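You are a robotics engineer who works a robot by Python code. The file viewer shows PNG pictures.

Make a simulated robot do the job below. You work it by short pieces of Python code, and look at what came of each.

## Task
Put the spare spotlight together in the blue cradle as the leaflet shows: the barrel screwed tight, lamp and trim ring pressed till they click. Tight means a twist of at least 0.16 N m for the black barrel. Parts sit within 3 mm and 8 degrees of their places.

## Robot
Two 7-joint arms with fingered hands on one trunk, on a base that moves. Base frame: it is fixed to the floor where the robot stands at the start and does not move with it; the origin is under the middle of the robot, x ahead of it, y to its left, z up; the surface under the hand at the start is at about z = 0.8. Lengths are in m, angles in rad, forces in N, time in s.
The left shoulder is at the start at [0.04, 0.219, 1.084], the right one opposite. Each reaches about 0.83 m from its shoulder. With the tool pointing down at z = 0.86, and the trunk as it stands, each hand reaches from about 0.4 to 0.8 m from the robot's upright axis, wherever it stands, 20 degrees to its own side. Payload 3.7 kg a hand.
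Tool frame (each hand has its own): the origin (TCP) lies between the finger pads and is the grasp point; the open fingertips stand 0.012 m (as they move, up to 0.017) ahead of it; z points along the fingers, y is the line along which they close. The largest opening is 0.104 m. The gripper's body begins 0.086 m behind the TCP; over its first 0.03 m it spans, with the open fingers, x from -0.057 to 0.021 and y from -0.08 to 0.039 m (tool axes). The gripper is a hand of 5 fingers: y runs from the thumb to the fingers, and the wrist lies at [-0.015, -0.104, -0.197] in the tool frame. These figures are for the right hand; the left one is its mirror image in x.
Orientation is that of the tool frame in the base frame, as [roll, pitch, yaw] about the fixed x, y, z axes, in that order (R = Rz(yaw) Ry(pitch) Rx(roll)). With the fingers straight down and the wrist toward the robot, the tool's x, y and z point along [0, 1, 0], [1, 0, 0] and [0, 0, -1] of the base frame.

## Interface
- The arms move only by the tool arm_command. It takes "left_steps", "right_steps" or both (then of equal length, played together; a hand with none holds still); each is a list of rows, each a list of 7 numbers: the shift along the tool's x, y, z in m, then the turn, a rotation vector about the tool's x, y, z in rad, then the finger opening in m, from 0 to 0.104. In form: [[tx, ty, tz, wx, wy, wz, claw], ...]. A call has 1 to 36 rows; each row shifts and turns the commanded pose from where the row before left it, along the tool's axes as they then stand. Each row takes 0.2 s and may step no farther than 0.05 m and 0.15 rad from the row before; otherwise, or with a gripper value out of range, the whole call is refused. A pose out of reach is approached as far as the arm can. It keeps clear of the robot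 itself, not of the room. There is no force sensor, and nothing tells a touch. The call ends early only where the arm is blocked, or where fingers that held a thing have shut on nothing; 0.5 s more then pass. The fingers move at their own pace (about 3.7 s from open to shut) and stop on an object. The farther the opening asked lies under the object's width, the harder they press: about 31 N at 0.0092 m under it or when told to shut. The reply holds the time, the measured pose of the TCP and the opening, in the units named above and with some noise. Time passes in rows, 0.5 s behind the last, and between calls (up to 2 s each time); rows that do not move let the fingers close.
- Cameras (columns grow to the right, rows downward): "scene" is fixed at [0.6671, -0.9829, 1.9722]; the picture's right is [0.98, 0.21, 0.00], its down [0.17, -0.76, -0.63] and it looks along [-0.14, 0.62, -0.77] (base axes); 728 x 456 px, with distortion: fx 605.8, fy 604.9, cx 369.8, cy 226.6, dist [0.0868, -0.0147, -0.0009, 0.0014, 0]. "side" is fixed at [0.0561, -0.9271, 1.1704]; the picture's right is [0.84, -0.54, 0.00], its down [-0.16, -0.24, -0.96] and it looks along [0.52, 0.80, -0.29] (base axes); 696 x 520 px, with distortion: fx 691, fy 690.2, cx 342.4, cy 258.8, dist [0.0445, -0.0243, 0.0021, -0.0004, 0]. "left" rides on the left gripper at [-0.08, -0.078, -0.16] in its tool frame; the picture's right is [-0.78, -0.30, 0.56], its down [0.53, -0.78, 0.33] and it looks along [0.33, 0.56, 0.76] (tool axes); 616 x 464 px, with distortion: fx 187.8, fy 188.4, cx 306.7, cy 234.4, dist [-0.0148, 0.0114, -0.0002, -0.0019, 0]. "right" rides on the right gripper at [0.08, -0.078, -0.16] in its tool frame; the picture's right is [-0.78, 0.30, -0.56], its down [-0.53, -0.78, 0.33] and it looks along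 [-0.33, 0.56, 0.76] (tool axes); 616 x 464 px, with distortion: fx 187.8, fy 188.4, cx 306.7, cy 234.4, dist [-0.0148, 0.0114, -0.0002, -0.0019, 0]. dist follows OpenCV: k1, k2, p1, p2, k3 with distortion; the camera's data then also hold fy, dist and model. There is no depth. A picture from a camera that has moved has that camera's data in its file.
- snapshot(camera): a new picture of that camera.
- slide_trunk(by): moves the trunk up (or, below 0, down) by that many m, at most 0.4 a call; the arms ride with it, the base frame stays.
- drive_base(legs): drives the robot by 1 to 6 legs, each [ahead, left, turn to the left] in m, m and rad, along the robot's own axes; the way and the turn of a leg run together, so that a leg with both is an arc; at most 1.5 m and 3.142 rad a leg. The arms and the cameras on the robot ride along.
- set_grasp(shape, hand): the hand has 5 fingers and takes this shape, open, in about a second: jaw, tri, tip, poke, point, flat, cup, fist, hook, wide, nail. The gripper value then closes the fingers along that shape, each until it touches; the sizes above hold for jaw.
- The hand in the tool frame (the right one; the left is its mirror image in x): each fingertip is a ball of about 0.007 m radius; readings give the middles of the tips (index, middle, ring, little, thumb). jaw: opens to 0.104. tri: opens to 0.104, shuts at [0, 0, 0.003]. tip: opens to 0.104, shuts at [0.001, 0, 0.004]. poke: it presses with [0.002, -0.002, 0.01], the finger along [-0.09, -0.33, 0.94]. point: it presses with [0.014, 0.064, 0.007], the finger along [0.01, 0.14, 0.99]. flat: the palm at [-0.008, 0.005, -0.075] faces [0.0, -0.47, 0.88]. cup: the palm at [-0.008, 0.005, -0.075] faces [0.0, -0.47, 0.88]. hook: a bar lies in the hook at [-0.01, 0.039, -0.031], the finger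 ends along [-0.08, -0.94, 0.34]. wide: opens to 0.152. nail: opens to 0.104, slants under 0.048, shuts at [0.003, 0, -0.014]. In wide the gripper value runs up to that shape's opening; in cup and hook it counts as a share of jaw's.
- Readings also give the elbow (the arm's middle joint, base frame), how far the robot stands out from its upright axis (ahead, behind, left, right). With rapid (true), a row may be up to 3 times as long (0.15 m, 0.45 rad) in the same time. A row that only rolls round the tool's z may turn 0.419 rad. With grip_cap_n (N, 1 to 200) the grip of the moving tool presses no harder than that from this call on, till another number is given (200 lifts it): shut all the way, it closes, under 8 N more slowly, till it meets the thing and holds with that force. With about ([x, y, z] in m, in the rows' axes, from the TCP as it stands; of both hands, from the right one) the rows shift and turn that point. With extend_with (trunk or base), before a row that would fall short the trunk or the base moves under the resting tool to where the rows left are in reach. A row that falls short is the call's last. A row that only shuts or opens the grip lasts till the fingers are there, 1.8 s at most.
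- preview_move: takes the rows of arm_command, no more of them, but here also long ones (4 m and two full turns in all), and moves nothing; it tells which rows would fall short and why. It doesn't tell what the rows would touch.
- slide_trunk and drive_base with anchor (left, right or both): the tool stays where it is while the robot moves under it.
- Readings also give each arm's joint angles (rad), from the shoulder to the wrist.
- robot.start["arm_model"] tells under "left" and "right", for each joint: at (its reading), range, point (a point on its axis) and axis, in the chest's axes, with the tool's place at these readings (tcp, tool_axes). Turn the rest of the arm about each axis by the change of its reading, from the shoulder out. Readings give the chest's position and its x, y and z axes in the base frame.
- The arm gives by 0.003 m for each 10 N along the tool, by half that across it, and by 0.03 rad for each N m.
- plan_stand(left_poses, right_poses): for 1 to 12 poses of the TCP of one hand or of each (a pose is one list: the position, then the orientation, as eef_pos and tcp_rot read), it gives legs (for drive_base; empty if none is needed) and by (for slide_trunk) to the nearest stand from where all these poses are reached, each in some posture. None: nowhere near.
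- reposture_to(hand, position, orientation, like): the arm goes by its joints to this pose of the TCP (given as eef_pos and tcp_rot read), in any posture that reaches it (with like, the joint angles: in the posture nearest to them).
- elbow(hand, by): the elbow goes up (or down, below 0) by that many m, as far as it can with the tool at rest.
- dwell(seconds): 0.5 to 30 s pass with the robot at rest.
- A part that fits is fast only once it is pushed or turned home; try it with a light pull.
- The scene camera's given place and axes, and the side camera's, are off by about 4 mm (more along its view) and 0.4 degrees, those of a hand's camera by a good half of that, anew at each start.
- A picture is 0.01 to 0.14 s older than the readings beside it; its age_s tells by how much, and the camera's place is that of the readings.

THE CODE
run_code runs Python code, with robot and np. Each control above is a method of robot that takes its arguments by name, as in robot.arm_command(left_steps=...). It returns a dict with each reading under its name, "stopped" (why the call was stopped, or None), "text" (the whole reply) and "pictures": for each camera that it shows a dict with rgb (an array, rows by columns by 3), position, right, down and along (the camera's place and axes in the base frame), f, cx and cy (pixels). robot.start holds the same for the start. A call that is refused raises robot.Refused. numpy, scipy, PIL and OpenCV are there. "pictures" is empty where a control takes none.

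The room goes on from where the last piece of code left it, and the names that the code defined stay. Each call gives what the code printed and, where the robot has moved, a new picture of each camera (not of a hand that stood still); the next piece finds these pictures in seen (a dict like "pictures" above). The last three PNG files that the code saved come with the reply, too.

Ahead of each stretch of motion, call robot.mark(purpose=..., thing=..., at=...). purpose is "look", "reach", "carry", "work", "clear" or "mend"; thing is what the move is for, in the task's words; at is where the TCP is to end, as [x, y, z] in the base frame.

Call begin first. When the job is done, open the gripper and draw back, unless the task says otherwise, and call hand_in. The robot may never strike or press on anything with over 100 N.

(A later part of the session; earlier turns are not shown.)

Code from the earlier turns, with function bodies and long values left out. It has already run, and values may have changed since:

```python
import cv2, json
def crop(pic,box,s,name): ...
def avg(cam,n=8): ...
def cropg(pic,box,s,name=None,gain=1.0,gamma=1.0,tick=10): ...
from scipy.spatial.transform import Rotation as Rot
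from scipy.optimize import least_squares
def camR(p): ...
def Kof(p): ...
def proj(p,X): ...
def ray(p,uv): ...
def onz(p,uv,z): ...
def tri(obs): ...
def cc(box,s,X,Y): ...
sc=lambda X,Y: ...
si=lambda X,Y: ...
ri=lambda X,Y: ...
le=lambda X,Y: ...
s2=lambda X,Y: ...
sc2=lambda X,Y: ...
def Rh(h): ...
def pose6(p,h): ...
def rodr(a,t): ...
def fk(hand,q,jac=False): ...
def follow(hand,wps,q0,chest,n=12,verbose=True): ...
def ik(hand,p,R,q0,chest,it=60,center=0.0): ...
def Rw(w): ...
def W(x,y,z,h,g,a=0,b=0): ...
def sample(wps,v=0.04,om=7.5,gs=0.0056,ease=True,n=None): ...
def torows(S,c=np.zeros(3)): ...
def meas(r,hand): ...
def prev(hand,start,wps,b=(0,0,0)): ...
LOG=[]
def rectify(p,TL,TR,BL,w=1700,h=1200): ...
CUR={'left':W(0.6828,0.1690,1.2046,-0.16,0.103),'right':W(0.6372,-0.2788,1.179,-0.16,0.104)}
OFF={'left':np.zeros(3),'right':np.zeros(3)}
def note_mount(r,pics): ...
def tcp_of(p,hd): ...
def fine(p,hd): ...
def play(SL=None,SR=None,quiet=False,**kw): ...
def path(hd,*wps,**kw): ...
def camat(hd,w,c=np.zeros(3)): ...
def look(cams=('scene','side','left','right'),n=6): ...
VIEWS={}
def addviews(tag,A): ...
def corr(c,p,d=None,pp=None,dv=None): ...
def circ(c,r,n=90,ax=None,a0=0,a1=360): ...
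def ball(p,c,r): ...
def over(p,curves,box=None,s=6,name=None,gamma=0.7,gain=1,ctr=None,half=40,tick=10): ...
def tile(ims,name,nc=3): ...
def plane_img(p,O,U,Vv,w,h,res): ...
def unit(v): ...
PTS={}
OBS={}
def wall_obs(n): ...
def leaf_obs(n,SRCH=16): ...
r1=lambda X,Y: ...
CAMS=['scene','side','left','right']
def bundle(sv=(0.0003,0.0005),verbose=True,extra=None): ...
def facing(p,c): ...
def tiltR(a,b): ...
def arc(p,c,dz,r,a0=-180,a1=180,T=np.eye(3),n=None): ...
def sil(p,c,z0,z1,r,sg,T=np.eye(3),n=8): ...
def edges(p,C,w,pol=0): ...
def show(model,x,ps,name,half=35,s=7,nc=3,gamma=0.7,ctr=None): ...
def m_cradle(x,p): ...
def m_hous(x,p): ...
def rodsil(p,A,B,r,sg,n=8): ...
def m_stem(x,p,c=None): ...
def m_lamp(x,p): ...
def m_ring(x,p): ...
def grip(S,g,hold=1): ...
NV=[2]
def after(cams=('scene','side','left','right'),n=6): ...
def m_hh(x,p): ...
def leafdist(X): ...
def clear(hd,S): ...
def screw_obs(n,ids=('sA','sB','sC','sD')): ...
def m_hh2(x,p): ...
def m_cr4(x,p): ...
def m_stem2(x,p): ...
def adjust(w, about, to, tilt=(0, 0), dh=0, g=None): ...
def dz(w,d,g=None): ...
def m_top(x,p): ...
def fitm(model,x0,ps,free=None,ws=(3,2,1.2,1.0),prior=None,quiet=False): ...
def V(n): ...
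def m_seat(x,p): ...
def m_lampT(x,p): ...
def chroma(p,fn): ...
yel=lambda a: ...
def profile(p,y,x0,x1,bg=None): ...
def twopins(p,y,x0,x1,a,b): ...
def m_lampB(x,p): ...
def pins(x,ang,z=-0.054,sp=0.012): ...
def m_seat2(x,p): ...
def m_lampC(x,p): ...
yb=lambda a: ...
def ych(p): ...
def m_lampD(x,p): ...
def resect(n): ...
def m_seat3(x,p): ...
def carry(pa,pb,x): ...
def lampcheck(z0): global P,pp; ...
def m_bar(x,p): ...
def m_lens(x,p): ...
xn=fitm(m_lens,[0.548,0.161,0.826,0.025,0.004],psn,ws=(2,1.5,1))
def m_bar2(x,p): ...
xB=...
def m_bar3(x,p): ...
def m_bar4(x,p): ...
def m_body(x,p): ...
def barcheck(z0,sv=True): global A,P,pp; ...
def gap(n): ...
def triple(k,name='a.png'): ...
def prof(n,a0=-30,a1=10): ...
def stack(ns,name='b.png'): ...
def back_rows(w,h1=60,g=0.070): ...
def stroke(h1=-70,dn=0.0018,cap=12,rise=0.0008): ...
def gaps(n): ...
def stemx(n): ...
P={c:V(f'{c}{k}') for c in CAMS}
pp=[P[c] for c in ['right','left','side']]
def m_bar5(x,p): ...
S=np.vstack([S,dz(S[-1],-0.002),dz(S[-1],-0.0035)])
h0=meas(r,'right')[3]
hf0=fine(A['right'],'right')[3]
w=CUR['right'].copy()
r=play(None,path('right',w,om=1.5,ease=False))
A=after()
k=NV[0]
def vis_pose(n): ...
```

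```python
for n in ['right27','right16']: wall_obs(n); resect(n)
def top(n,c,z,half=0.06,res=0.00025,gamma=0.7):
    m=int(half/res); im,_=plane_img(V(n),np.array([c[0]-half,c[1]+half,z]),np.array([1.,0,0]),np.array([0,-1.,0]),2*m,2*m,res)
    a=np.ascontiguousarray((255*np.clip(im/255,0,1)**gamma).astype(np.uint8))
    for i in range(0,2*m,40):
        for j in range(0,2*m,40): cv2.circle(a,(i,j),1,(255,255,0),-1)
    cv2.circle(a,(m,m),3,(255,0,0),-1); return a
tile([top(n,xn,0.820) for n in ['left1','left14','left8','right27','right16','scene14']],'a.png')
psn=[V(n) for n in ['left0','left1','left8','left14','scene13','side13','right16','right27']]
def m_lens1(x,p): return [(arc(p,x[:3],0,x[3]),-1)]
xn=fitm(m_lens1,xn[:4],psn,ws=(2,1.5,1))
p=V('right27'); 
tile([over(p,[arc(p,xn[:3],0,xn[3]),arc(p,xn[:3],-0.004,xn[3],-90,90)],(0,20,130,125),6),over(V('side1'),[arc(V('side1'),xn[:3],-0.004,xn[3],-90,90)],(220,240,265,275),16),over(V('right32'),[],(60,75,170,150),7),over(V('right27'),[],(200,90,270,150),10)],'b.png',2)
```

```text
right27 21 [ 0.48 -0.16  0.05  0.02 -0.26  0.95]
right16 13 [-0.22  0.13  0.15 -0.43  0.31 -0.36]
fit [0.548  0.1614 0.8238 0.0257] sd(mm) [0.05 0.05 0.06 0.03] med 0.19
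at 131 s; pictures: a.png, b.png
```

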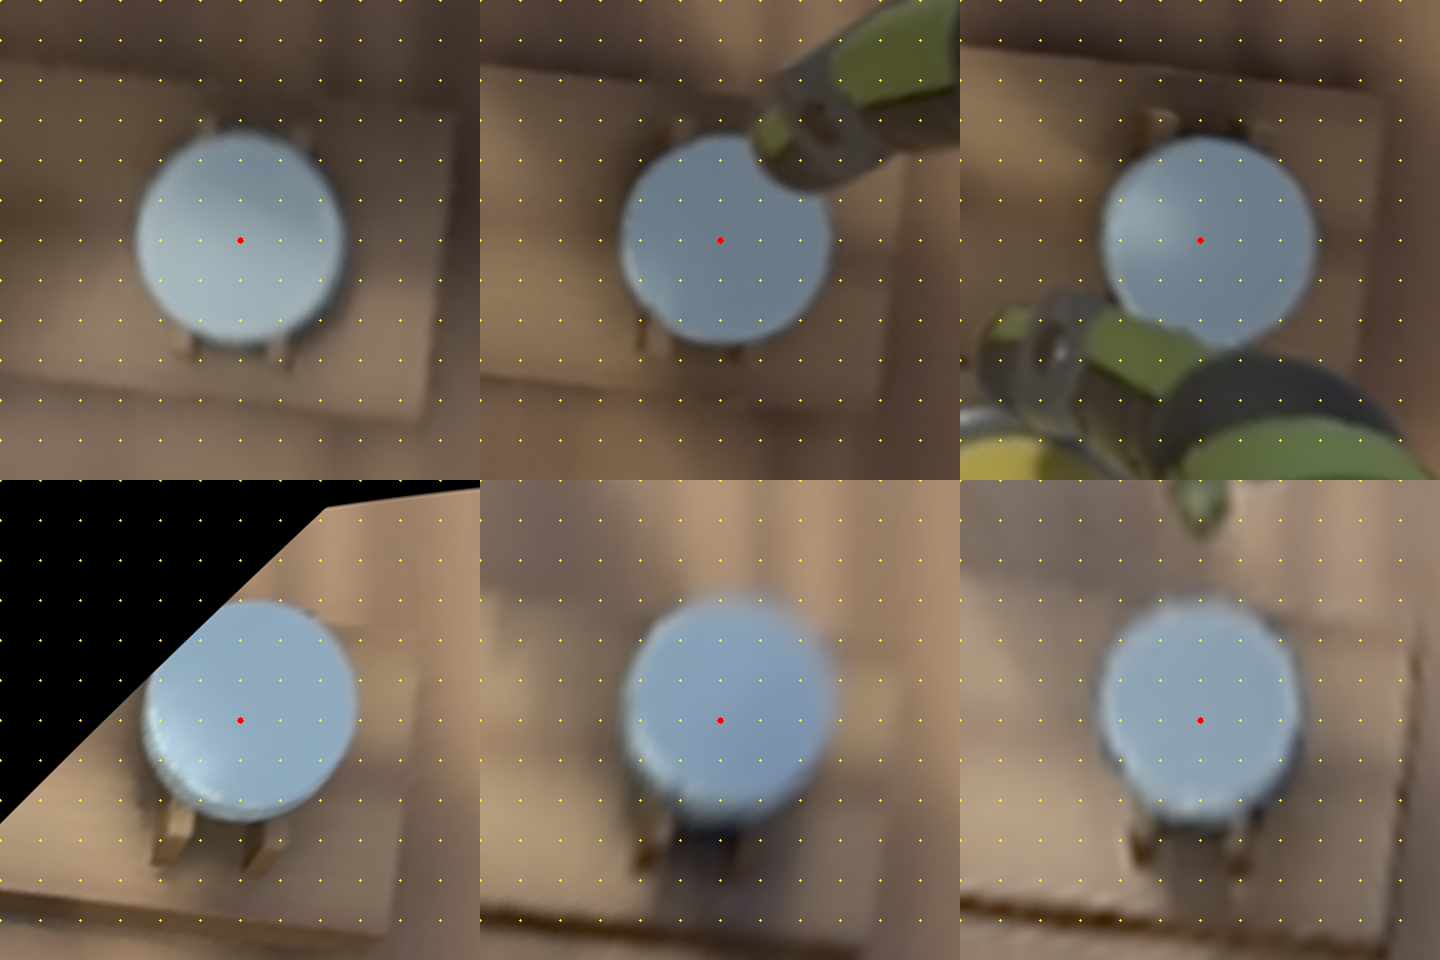

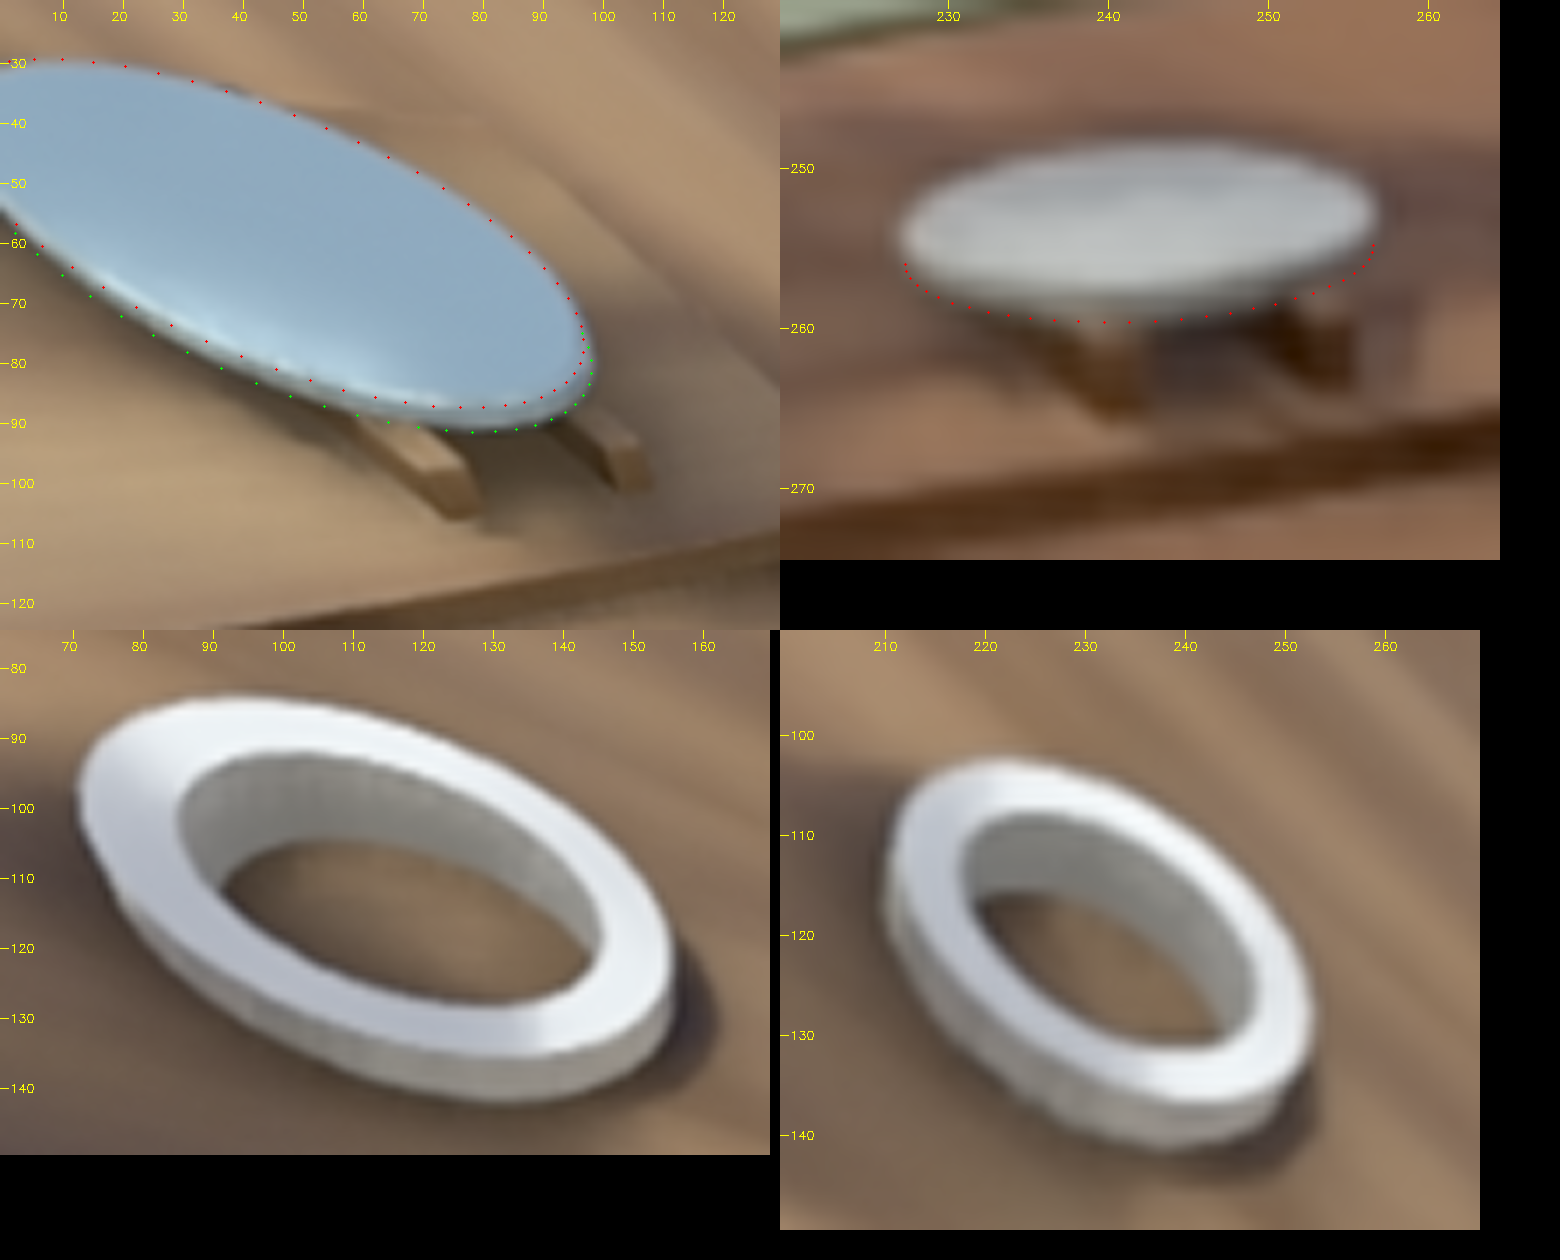

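```python
robot.mark(purpose='clear',thing='black barrel',at=[0.478,-0.42,1.0])
w=CUR['right']; S=[w]
for g,d in [(0.046,0.002),(0.052,0.0035),(0.058,0.004),(0.064,0.004),(0.070,0.004),(0.074,0.006)]: S.append(dz(w,d,g))
S=np.array(S)
SR=sample([S[-1],W(0.497,-0.135,0.925,-25,0.078),W(0.492,-0.22,0.965,-15,0.078),W(0.480,-0.42,1.005,10,0.078)],v=[0.016,0.03,0.04])
SR=np.vstack([S,SR[1:]])
print(len(SR),robot.preview_move(right_steps=torows(SR))['text'].split('\n')[0]); clear('right',SR)
SL=path('left',W(0.5485,0.1605,0.875,-27,0.066),W(0.549,0.161,0.848,-25,0.064),v=[0.014,0.008])
SL=np.vstack([[SL[0]]*(len(SR)-len(SL)),SL])
print(robot.preview_move(left_steps=torows(SL))['text'].split('\n')[0])
r=play(SL,SR); A=after(n=8); k=NV[0]
for c in ('left','right'): print(wall_obs(f'{c}{k}')); resect(f'{c}{k}')
P={c:V(f'{c}{k}') for c in CAMS}
def m_lens2(x,p): return [(arc(p,x[:3],0,x[3],90,200),-1),(arc(p,x[:3],-x[4],x[3],-50,90),-1)]
xn2=fitm(m_lens2,[0.548,0.1614,0.8245,0.0253,0.003],[P['left']],free=[0,1,3],ws=(3,2,1))
t,R=tcp_of(A['left'],'left'); tips=[t+R@np.array(LOG[-1]['left_fingertips'][j]) for j in (0,1,4)]
tile([over(p,[C[0] for C in m_lens2(xn2,p)]+[ball(p,q,0.007) for q in tips],ctr=xn2[:3]+[0,0,0.01],half=hf,s=s,gamma=0.6) for p,hf,s in [(P['left'],54,7),(P['side'],38,10)]],'a.png',2)
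```

```text
20 right hand would fall short: row 14, 15, 16, 17, 18, 19 (row 14: joint 4 at its end (1 is at the shoulder); short by 0.035 m and 0.07 rad; another posture of the arm reaches the last pose; with extend_with the robot looks for a place from which the rows are in reach)
leaflet clearance [0.0399 0.0619 0.1077 0.1927 0.2227 0.1626]
every row is in reach
left t 134.9 cmd [  0.549   0.161   0.848 -25.      0.      0.      0.064] 
   meas [  0.5489   0.1597   0.8843 -28.121    0.3204  -0.1719   0.0671] 
   fine None
   tips [[-0.0085, 0.0403, 0.0033], [0.0091, 0.0403, 0.0034], [0.0, -0.0399, 0.0027]] q [0.723, 1.114, -0.881, 2.199, 0.941, -1.114, 0.506] elb [0.2757, 0.4468, 1.0541]
right t 134.9 cmd [ 0.48  -0.42   1.005 10.     0.     0.     0.078] 
   meas [  0.4891  -0.2256   0.9703 -14.3124   0.0913  -0.1719   0.0767] 
   fine None
   tips [[0.0087, 0.0464, 0.0045], [-0.0094, 0.0469, 0.0039], [-0.0001, -0.0461, 0.0023]] q [1.901, 0.88, -1.895, 2.515, -2.119, 1.566, -1.232] elb [0.3694, -0.5024, 1.2297]
['right hand out of reach, approached as far as the arm can: row 14 (row 14: joint 4 at its end (1 is at the shoulder); short by 0.031 m and 0.07 rad)', "left joints allow a turn about the tool's z of: [3.491, -2.269]", "right joints allow a turn about the tool's z of: [4.887, 0.0]"]
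view 33 left fine [  0.5477   0.1596   0.8835 -28.1532   0.2549  -0.1041]
view 33 right fine [  0.4894  -0.226    0.9704 -14.4342   0.0171  -0.1748]
4
left33 4 [-0.28 -0.98 -0.05 -0.78  0.3  -0.3 ]
3
right33 32 [ 0.45 -0.06  0.93  1.17  0.91  0.09]
fit [0.5482 0.1606 0.8245 0.0251 0.003 ] sd(mm) [0.09 0.15 0.1 ] med 0.11
at 135 s; pictures: scene, right, left, side, a.png
```

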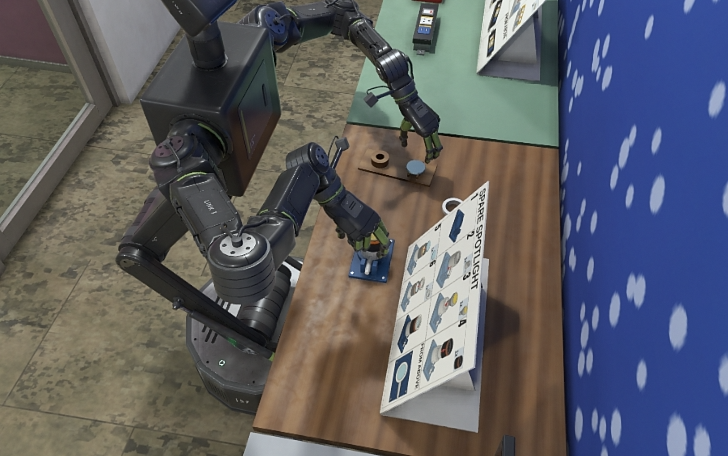

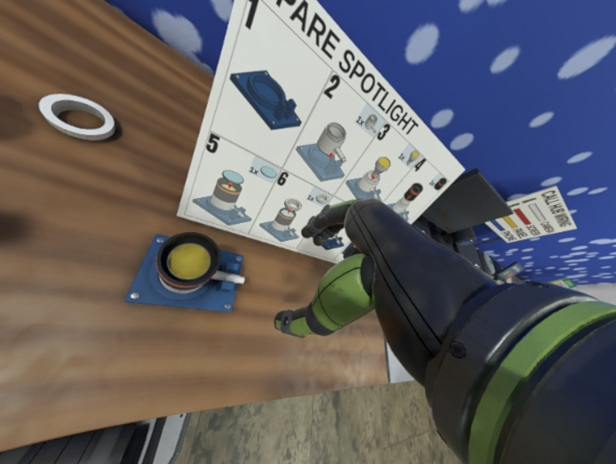

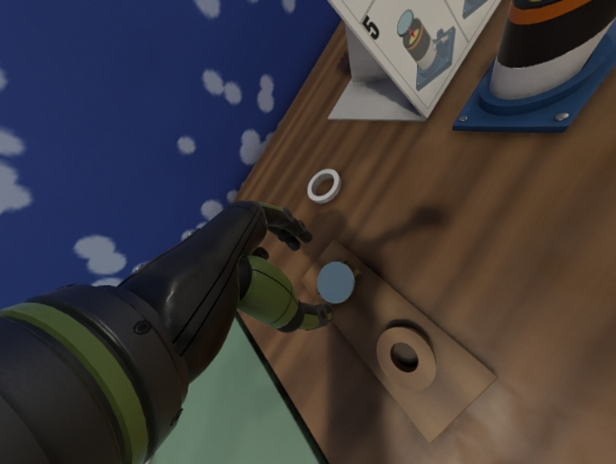

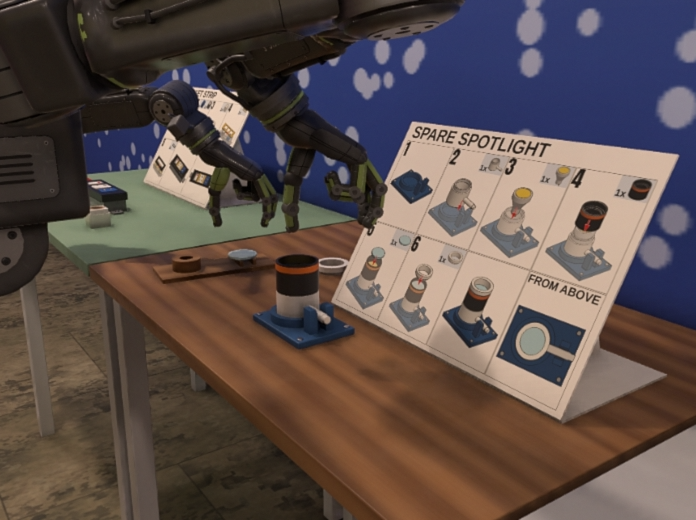

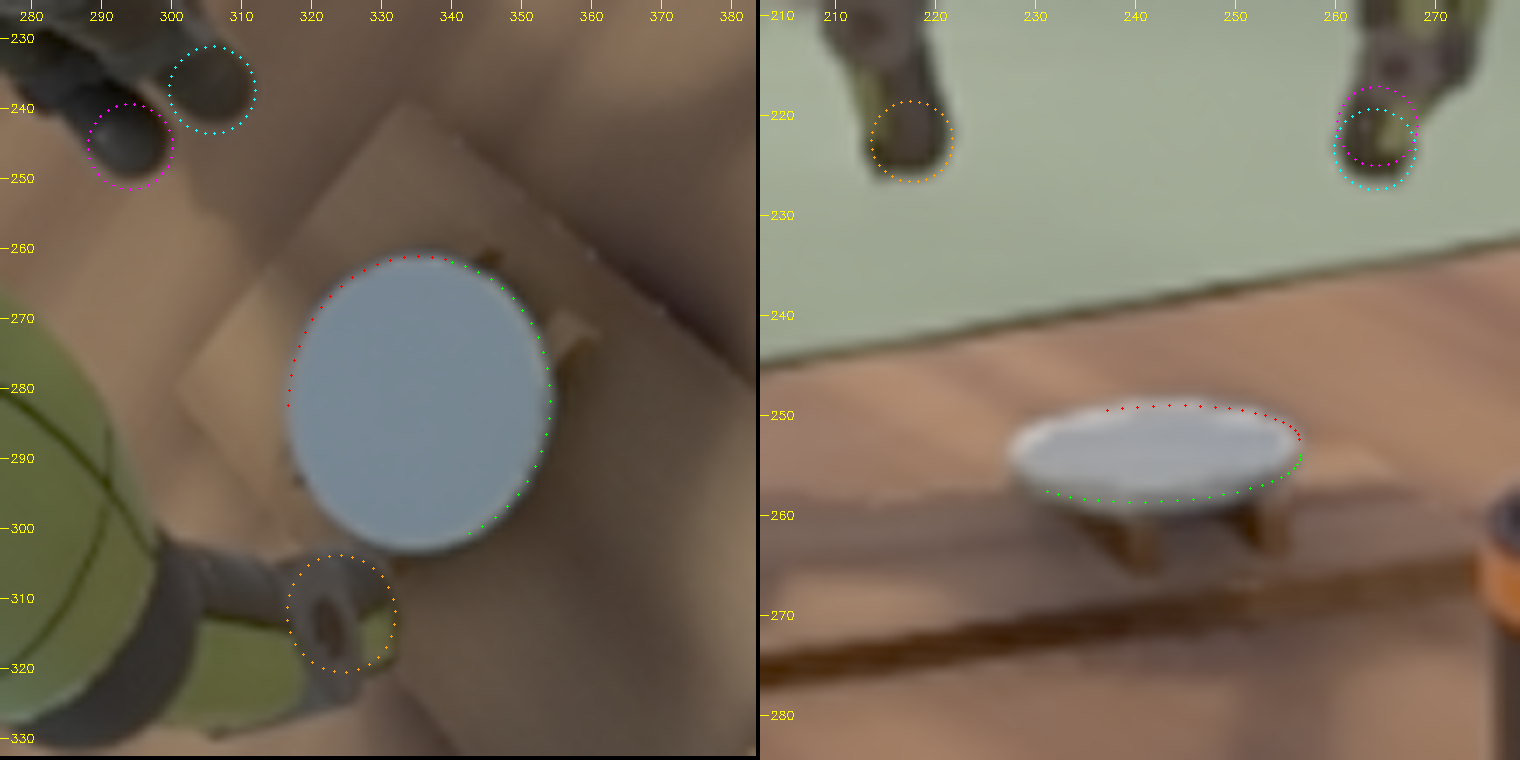

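```python
CUR['left']=SL[14].copy(); print(SL[14],SR[13],SR[14])
print(robot.preview_move(left_steps=[[0,0,0,0,0,0,0.066]],right_steps=[[0,0,0,0,0,0,0.078]])['text'])
for hd in ('left','right'):
    R=Rot.from_euler('xyz',r[hd+'_tcp_rot']).as_matrix(); print(hd,(np.array(r[hd+'_eef_pos'])+np.array(r[hd+'_fingertips'])@R.T).round(3).tolist())
CUR['right']=W(0.4915,-0.227,0.9685,-14.1,0.078)
for mid in [W(0.512,-0.31,0.99,-2,0.078),W(0.525,-0.31,0.99,-2,0.078)]:
    SR=path('right',mid,W(0.484,-0.42,1.01,10,0.078),v=0.03)
    print(len(SR),robot.preview_move(right_steps=torows(SR))['text'].split('\n')[0]); clear('right',SR)
pp=[P[c] for c in ['right','side']]
def m_rim(x,p): return [(arc(p,x[:3],0,x[3]),1),(arc(p,x[:3],-0.0016,0.0295,-70,70),1),(arc(p,x[:3],-0.0104,0.0295,-70,70),-1)]+([sil(p,x[:3],-0.068,-0.015,0.0295,s,n=14) for s in (1,-1)] if p['cam']=='side' else [])
xR=fitm(m_rim,[0.4945,-0.132,0.8958,0.026],pp,ws=(2,1.5,1)); show(m_rim,xR,pp,'a.png',half=45,s=8,gamma=0.55)
```

```text
[  0.5481   0.1596   0.8824 -28.1423   0.       0.       0.0663] [  0.4917  -0.2256   0.9667 -14.3264   0.       0.       0.078 ] [  0.4897  -0.258    0.976  -10.3721   0.       0.       0.078 ]
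every row is in reach
left fingertips at the last pose, as now bent (base frame): [[0.578, 0.133, 0.879], [0.586, 0.149, 0.879], [0.552, 0.185, 0.938], [0.557, 0.195, 0.944], [0.511, 0.178, 0.88]]
right fingertips at the last pose, as now bent (base frame): [[0.537, -0.23, 0.965], [0.532, -0.247, 0.965], [0.477, -0.249, 1.024], [0.473, -0.26, 1.031], [0.444, -0.215, 0.967]]
left [[0.58, 0.133, 0.881], [0.589, 0.149, 0.881], [0.555, 0.185, 0.939], [0.559, 0.196, 0.945], [0.514, 0.179, 0.882]]
right [[0.536, -0.229, 0.966], [0.532, -0.246, 0.966], [0.476, -0.248, 1.025], [0.472, -0.258, 1.033], [0.444, -0.214, 0.968]]
10 every row is in reach
leaflet clearance [0.0831 0.1051 0.1406 0.2535 0.2762 0.2113]
10 every row is in reach
leaflet clearance [0.0729 0.0949 0.1293 0.2488 0.266  0.2011]
fit [ 0.4952 -0.1322  0.8961  0.026 ] sd(mm) [0.06 0.07 0.07 0.05] med 0.17
at 135 s; pictures: scene, side, a.png
```

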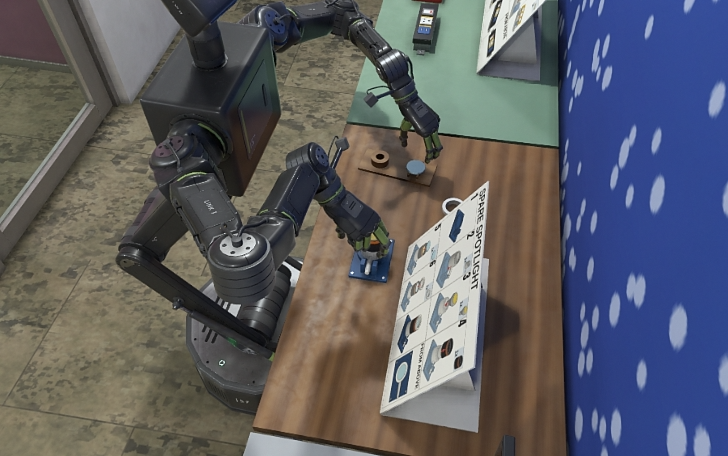

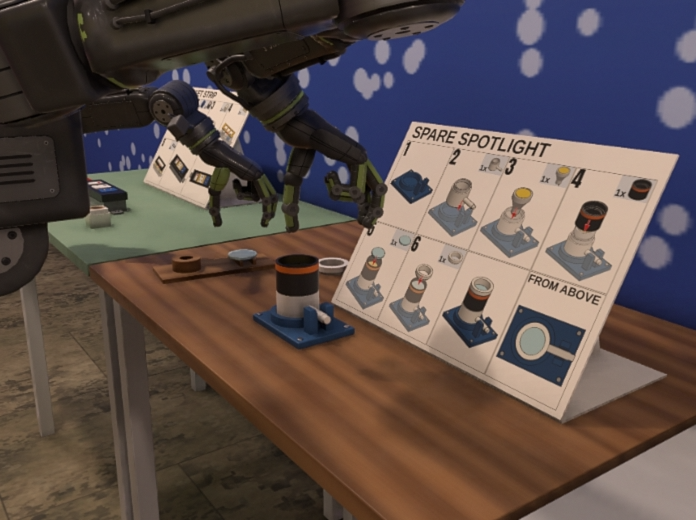

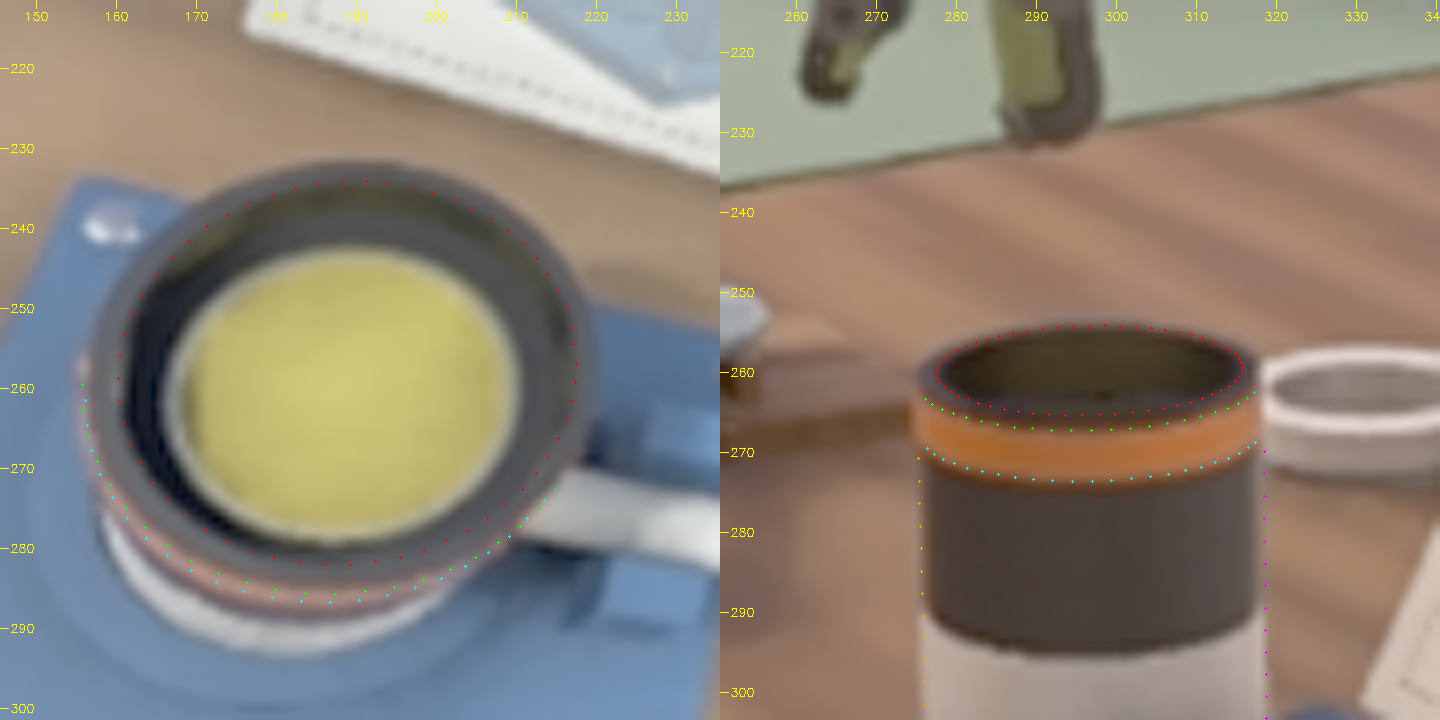

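```python
def ok(SL=None,SR=None):
    kw={k+'_steps':torows(v,OFF[k])[:36] for k,v in (('left',SL),('right',SR)) if v is not None}
    t=robot.preview_move(**kw)['text'].split('\n')[0]; assert t.startswith('every row'),t
CUR['right']=W(0.490,-0.2265,0.9695,-14.3,0.078)
robot.mark(purpose='reach',thing='lens',at=[0.5485,0.161,0.8275])
SL=path('left',W(0.5498,0.1607,0.85,-25,0.064),W(0.5498,0.1607,0.8267,-25,0.060),v=[0.009,0.006])
SR=path('right',W(0.515,-0.31,0.99,-2,0.078),W(0.482,-0.42,1.01,10,0.078),n=len(SL)-1)
print(len(SL),len(SR)); ok(SL,SR)
r=play(SL,SR); A=after(n=8); k=NV[0]
for c in ('left','right'): print(wall_obs(f'{c}{k}')); resect(f'{c}{k}')
P={c:V(f'{c}{k}') for c in CAMS}
xn3=fitm(m_lens2,xn2,[P['left']],free=[0,1,3],ws=(3,2,1))
t,R=tcp_of(A['left'],'left'); tips=[t+R@np.array(LOG[-1]['left_fingertips'][j]) for j in (0,1,4)]; print(np.array(tips),[np.linalg.norm((q-xn3[:3])[:2]) for q in tips])
tile([over(p,[C[0] for C in m_lens2(xn3,p)]+[ball(p,q,0.007) for q in tips],ctr=xn2[:3]+[0,0,0.005],half=hf,s=s,gamma=0.6) for p,hf,s in [(P['left'],54,7),(P['side'],38,10)]],'a.png',2)
```

```text
10 10
left t 137.8 cmd [  0.5498   0.1607   0.8267 -25.       0.       0.       0.06  ] 
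   meas [  0.548    0.16     0.8279 -24.8547   0.2631  -0.       0.062 ] 
   fine None
   tips [[-0.0085, 0.0368, 0.0047], [0.009, 0.0383, 0.0037], [0.0, -0.0383, 0.0025]] q [0.595, 1.07, -0.93, 2.131, 0.75, -1.014, 0.579] elb [0.2686, 0.4384, 1.0335]
right t 137.8 cmd [ 0.482 -0.42   1.01  10.     0.     0.     0.078] 
   meas [ 0.4793 -0.4202  1.0086  9.6376  0.0913  0.3438  0.0767] 
   fine None
   tips [[0.0087, 0.0464, 0.0045], [-0.0094, 0.0469, 0.0039], [-0.0001, -0.0461, 0.0023]] q [2.135, 1.773, -1.899, 2.299, -1.738, 1.213, -2.744] elb [0.1242, -0.5848, 1.136]
["left joints allow a turn about the tool's z of: [3.665, -1.222]", "right joints allow a turn about the tool's z of: [5.76, -0.175]"]
view 34 left fine [  0.5481   0.1588   0.8271 -24.8179   0.2187  -0.0515]
view 34 right fine [ 0.4791 -0.4187  1.0095  9.5322  0.2376  0.2763]
6
left34 6 [-0.27 -0.56 -0.46 -0.58  0.96 -0.35]
5
right34 42 [ 0.4   0.19  1.17 -0.42 -0.38  0.44]
fit [0.5474 0.1604 0.8245 0.0254 0.003 ] sd(mm) [0.08 0.13 0.09] med 0.1
[[0.5779 0.1356 0.8222]
 [0.5866 0.1509 0.8232]
 [0.5133 0.1749 0.8247]] [np.float64(0.03927315354080365), np.float64(0.040328421755550854), np.float64(0.03704986299508554)]
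at 138 s; pictures: scene, right, left, side, a.png
```

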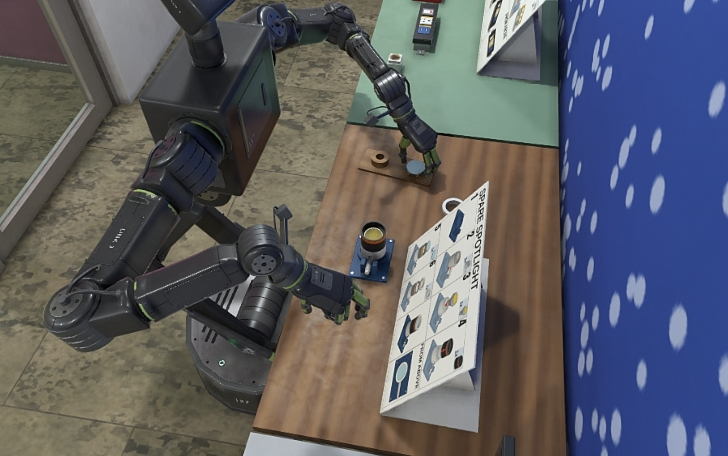

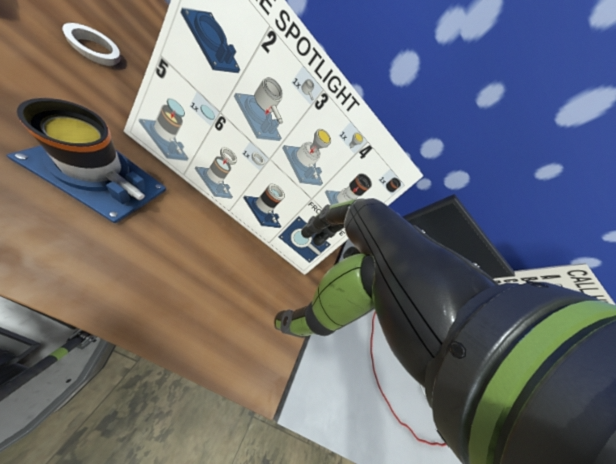

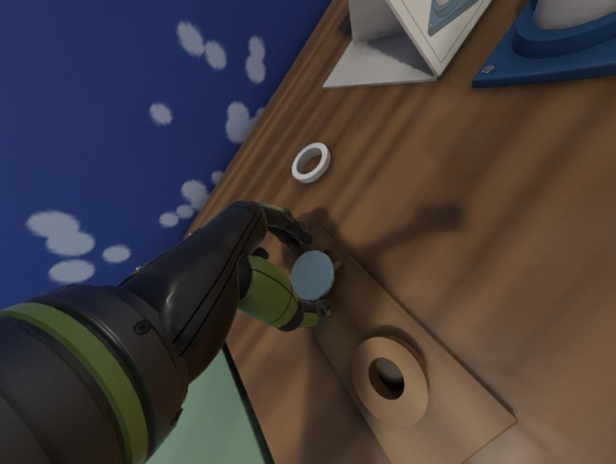

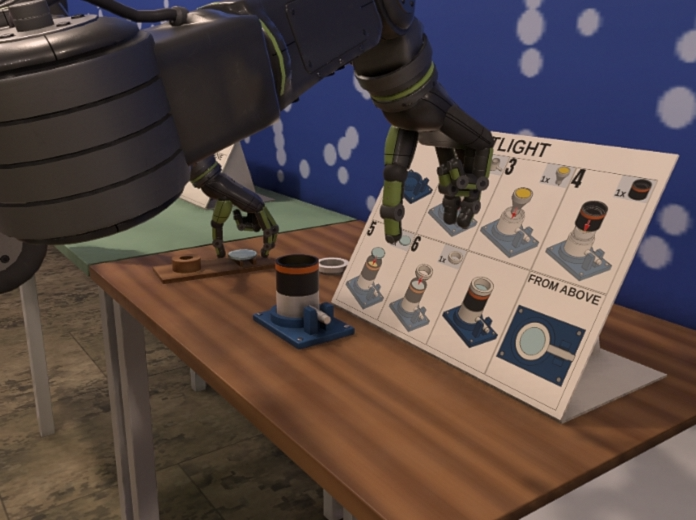

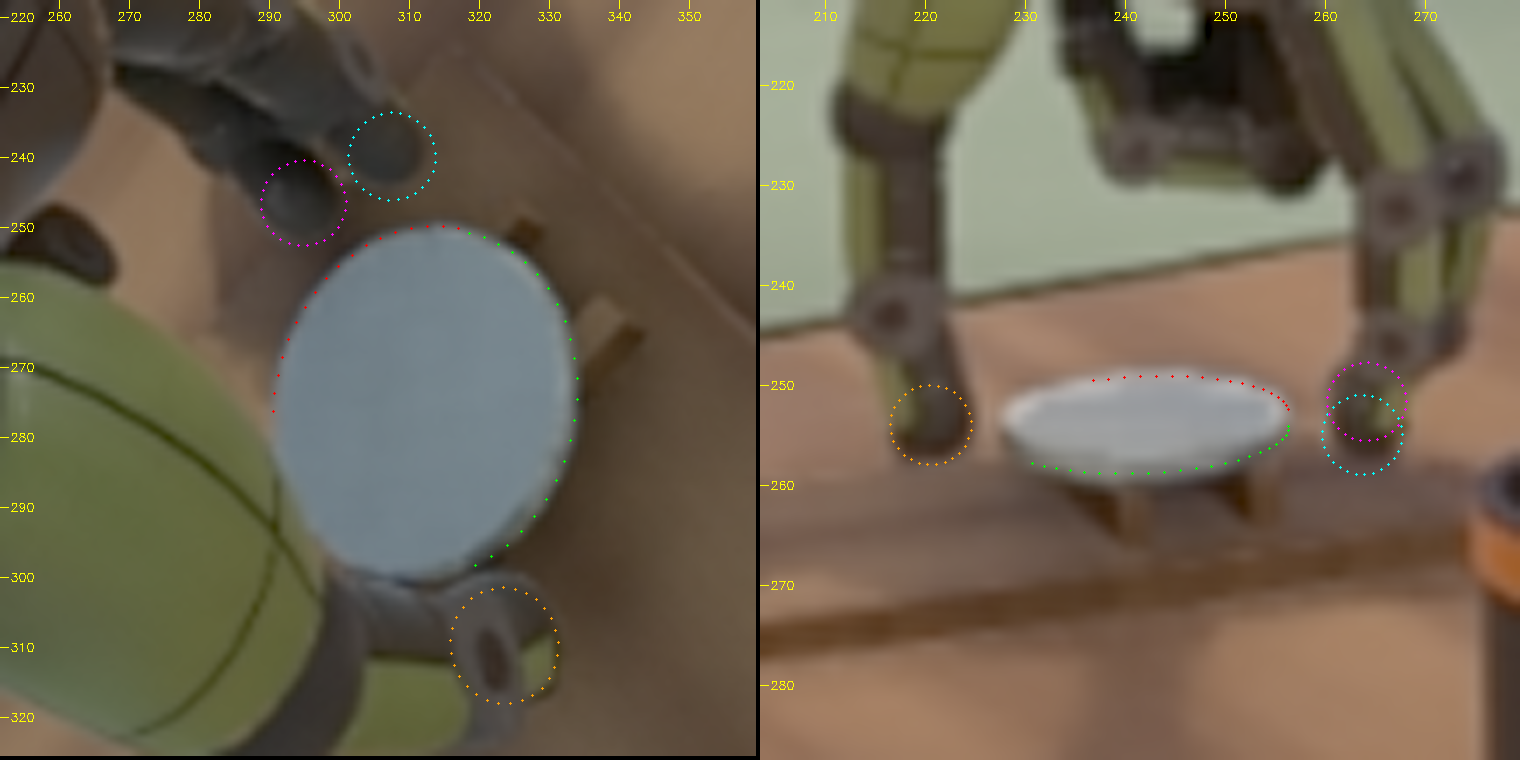

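```python
w=CUR['left'].copy(); w[:3]+=[-0.0006,0.001,-0.0007]; w[6]=0.056
S=grip(np.array([CUR['left'],w]),0.038,1)
r=play(S,grip_cap_n=5); A=after(('left','side')); k=NV[0]
tile([over(V(f'{c}{k}'),[],ctr=xn2[:3]+[0,0,0.005],half=hf,s=s,gamma=0.6) for c,hf,s in [('left',54,7),('side',38,10)]],'a.png',2)
```

```text
left t 139.3 cmd [  0.5492   0.1617   0.826  -25.       0.       0.       0.038 ] 
   meas [  0.5476   0.1609   0.8259 -24.8547   0.2631  -0.       0.0457] 
   fine None
   tips [[-0.0089, 0.0284, 0.0041], [0.0095, 0.0301, 0.0022], [0.0004, -0.0308, 0.0035]] q [0.592, 1.075, -0.929, 2.133, 0.75, -1.009, 0.579] elb [0.2667, 0.4436, 1.0342]
["left joints allow a turn about the tool's z of: [3.665, -1.222]"]
view 35 left fine [  0.5476   0.1618   0.8273 -24.8873   0.3237   0.0095]
at 139 s; pictures: scene, left, side, a.png
```

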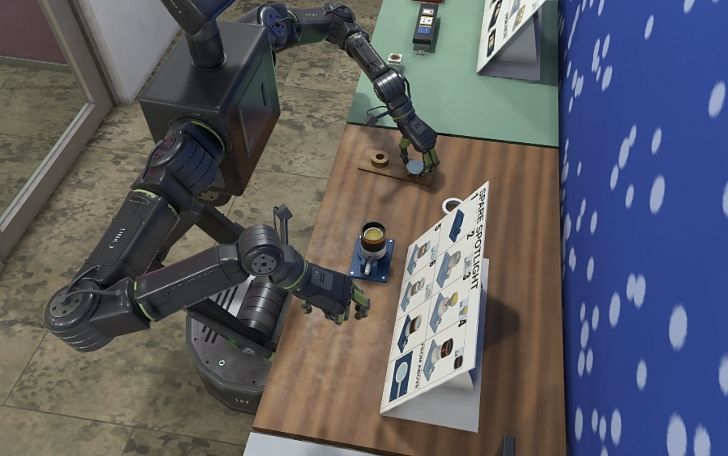

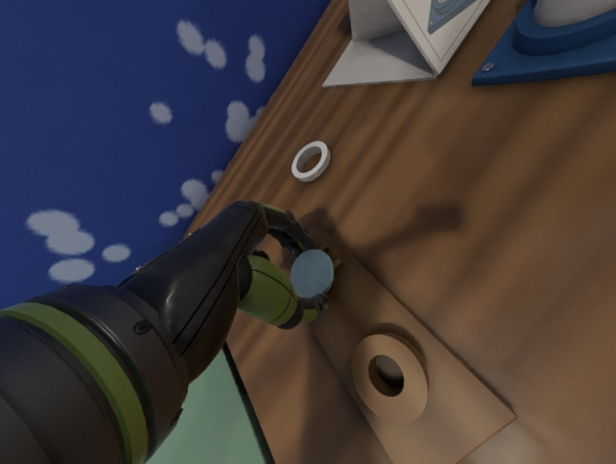

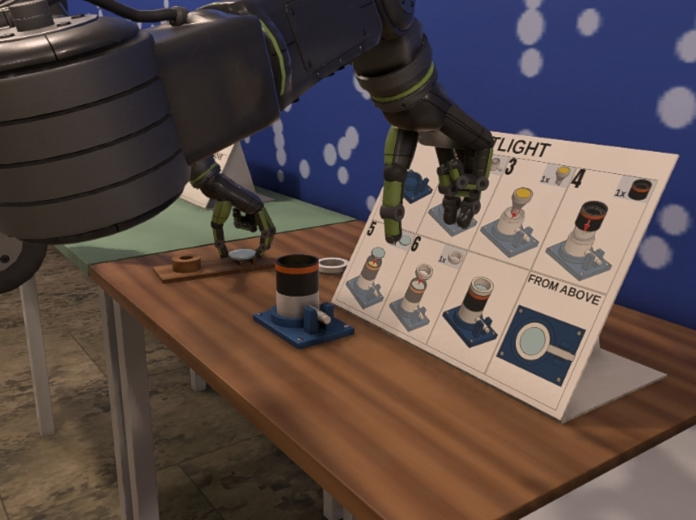

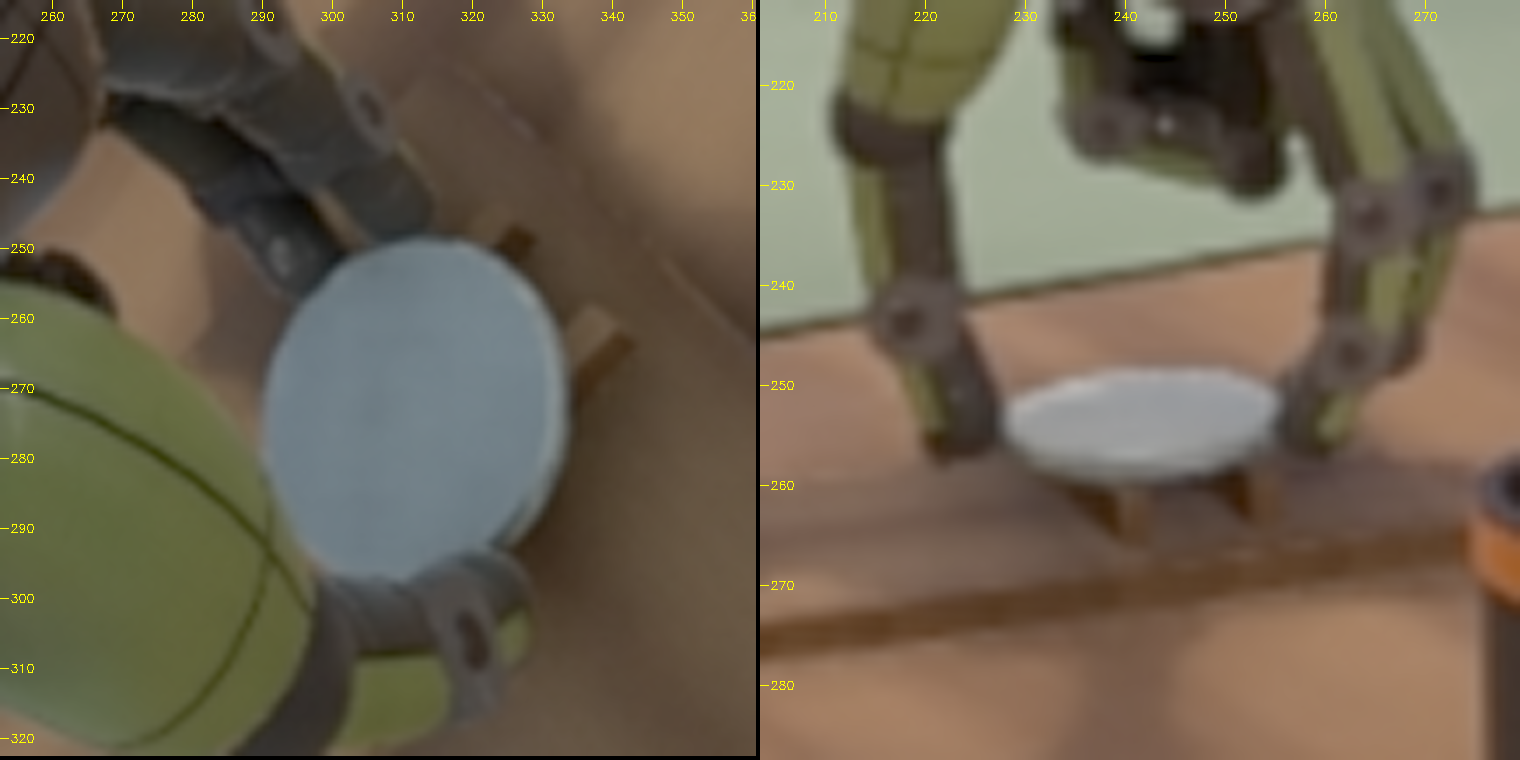

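```python
robot.mark(purpose='carry',thing='lens',at=[0.495,-0.132,0.906])
r=play(path('left',dz(CUR['left'],0.016),v=0.006)); A=after(('left','side')); k=NV[0]
tile([over(V(f'{c}{k}'),[],ctr=xn2[:3]+[0,0,0.018],half=hf,s=s,gamma=0.6) for c,hf,s in [('left',54,7),('side',38,10)]],'a.png',2)
```

```text
left t 140.6 cmd [  0.5492   0.1617   0.842  -25.       0.       0.       0.038 ] 
   meas [  0.5488   0.1612   0.8429 -24.8547   0.2631  -0.       0.0453] 
   fine None
   tips [[-0.0089, 0.0284, 0.0041], [0.0082, 0.0298, 0.0041], [-0.0012, -0.0313, 0.0029]] q [0.62, 1.086, -0.913, 2.155, 0.789, -1.042, 0.576] elb [0.269, 0.4403, 1.0425]
["left joints allow a turn about the tool's z of: [3.665, -1.222]"]
view 36 left fine [  0.5474   0.1603   0.8419 -24.8916   0.2071   0.0321]
at 141 s; pictures: scene, left, side, a.png
```

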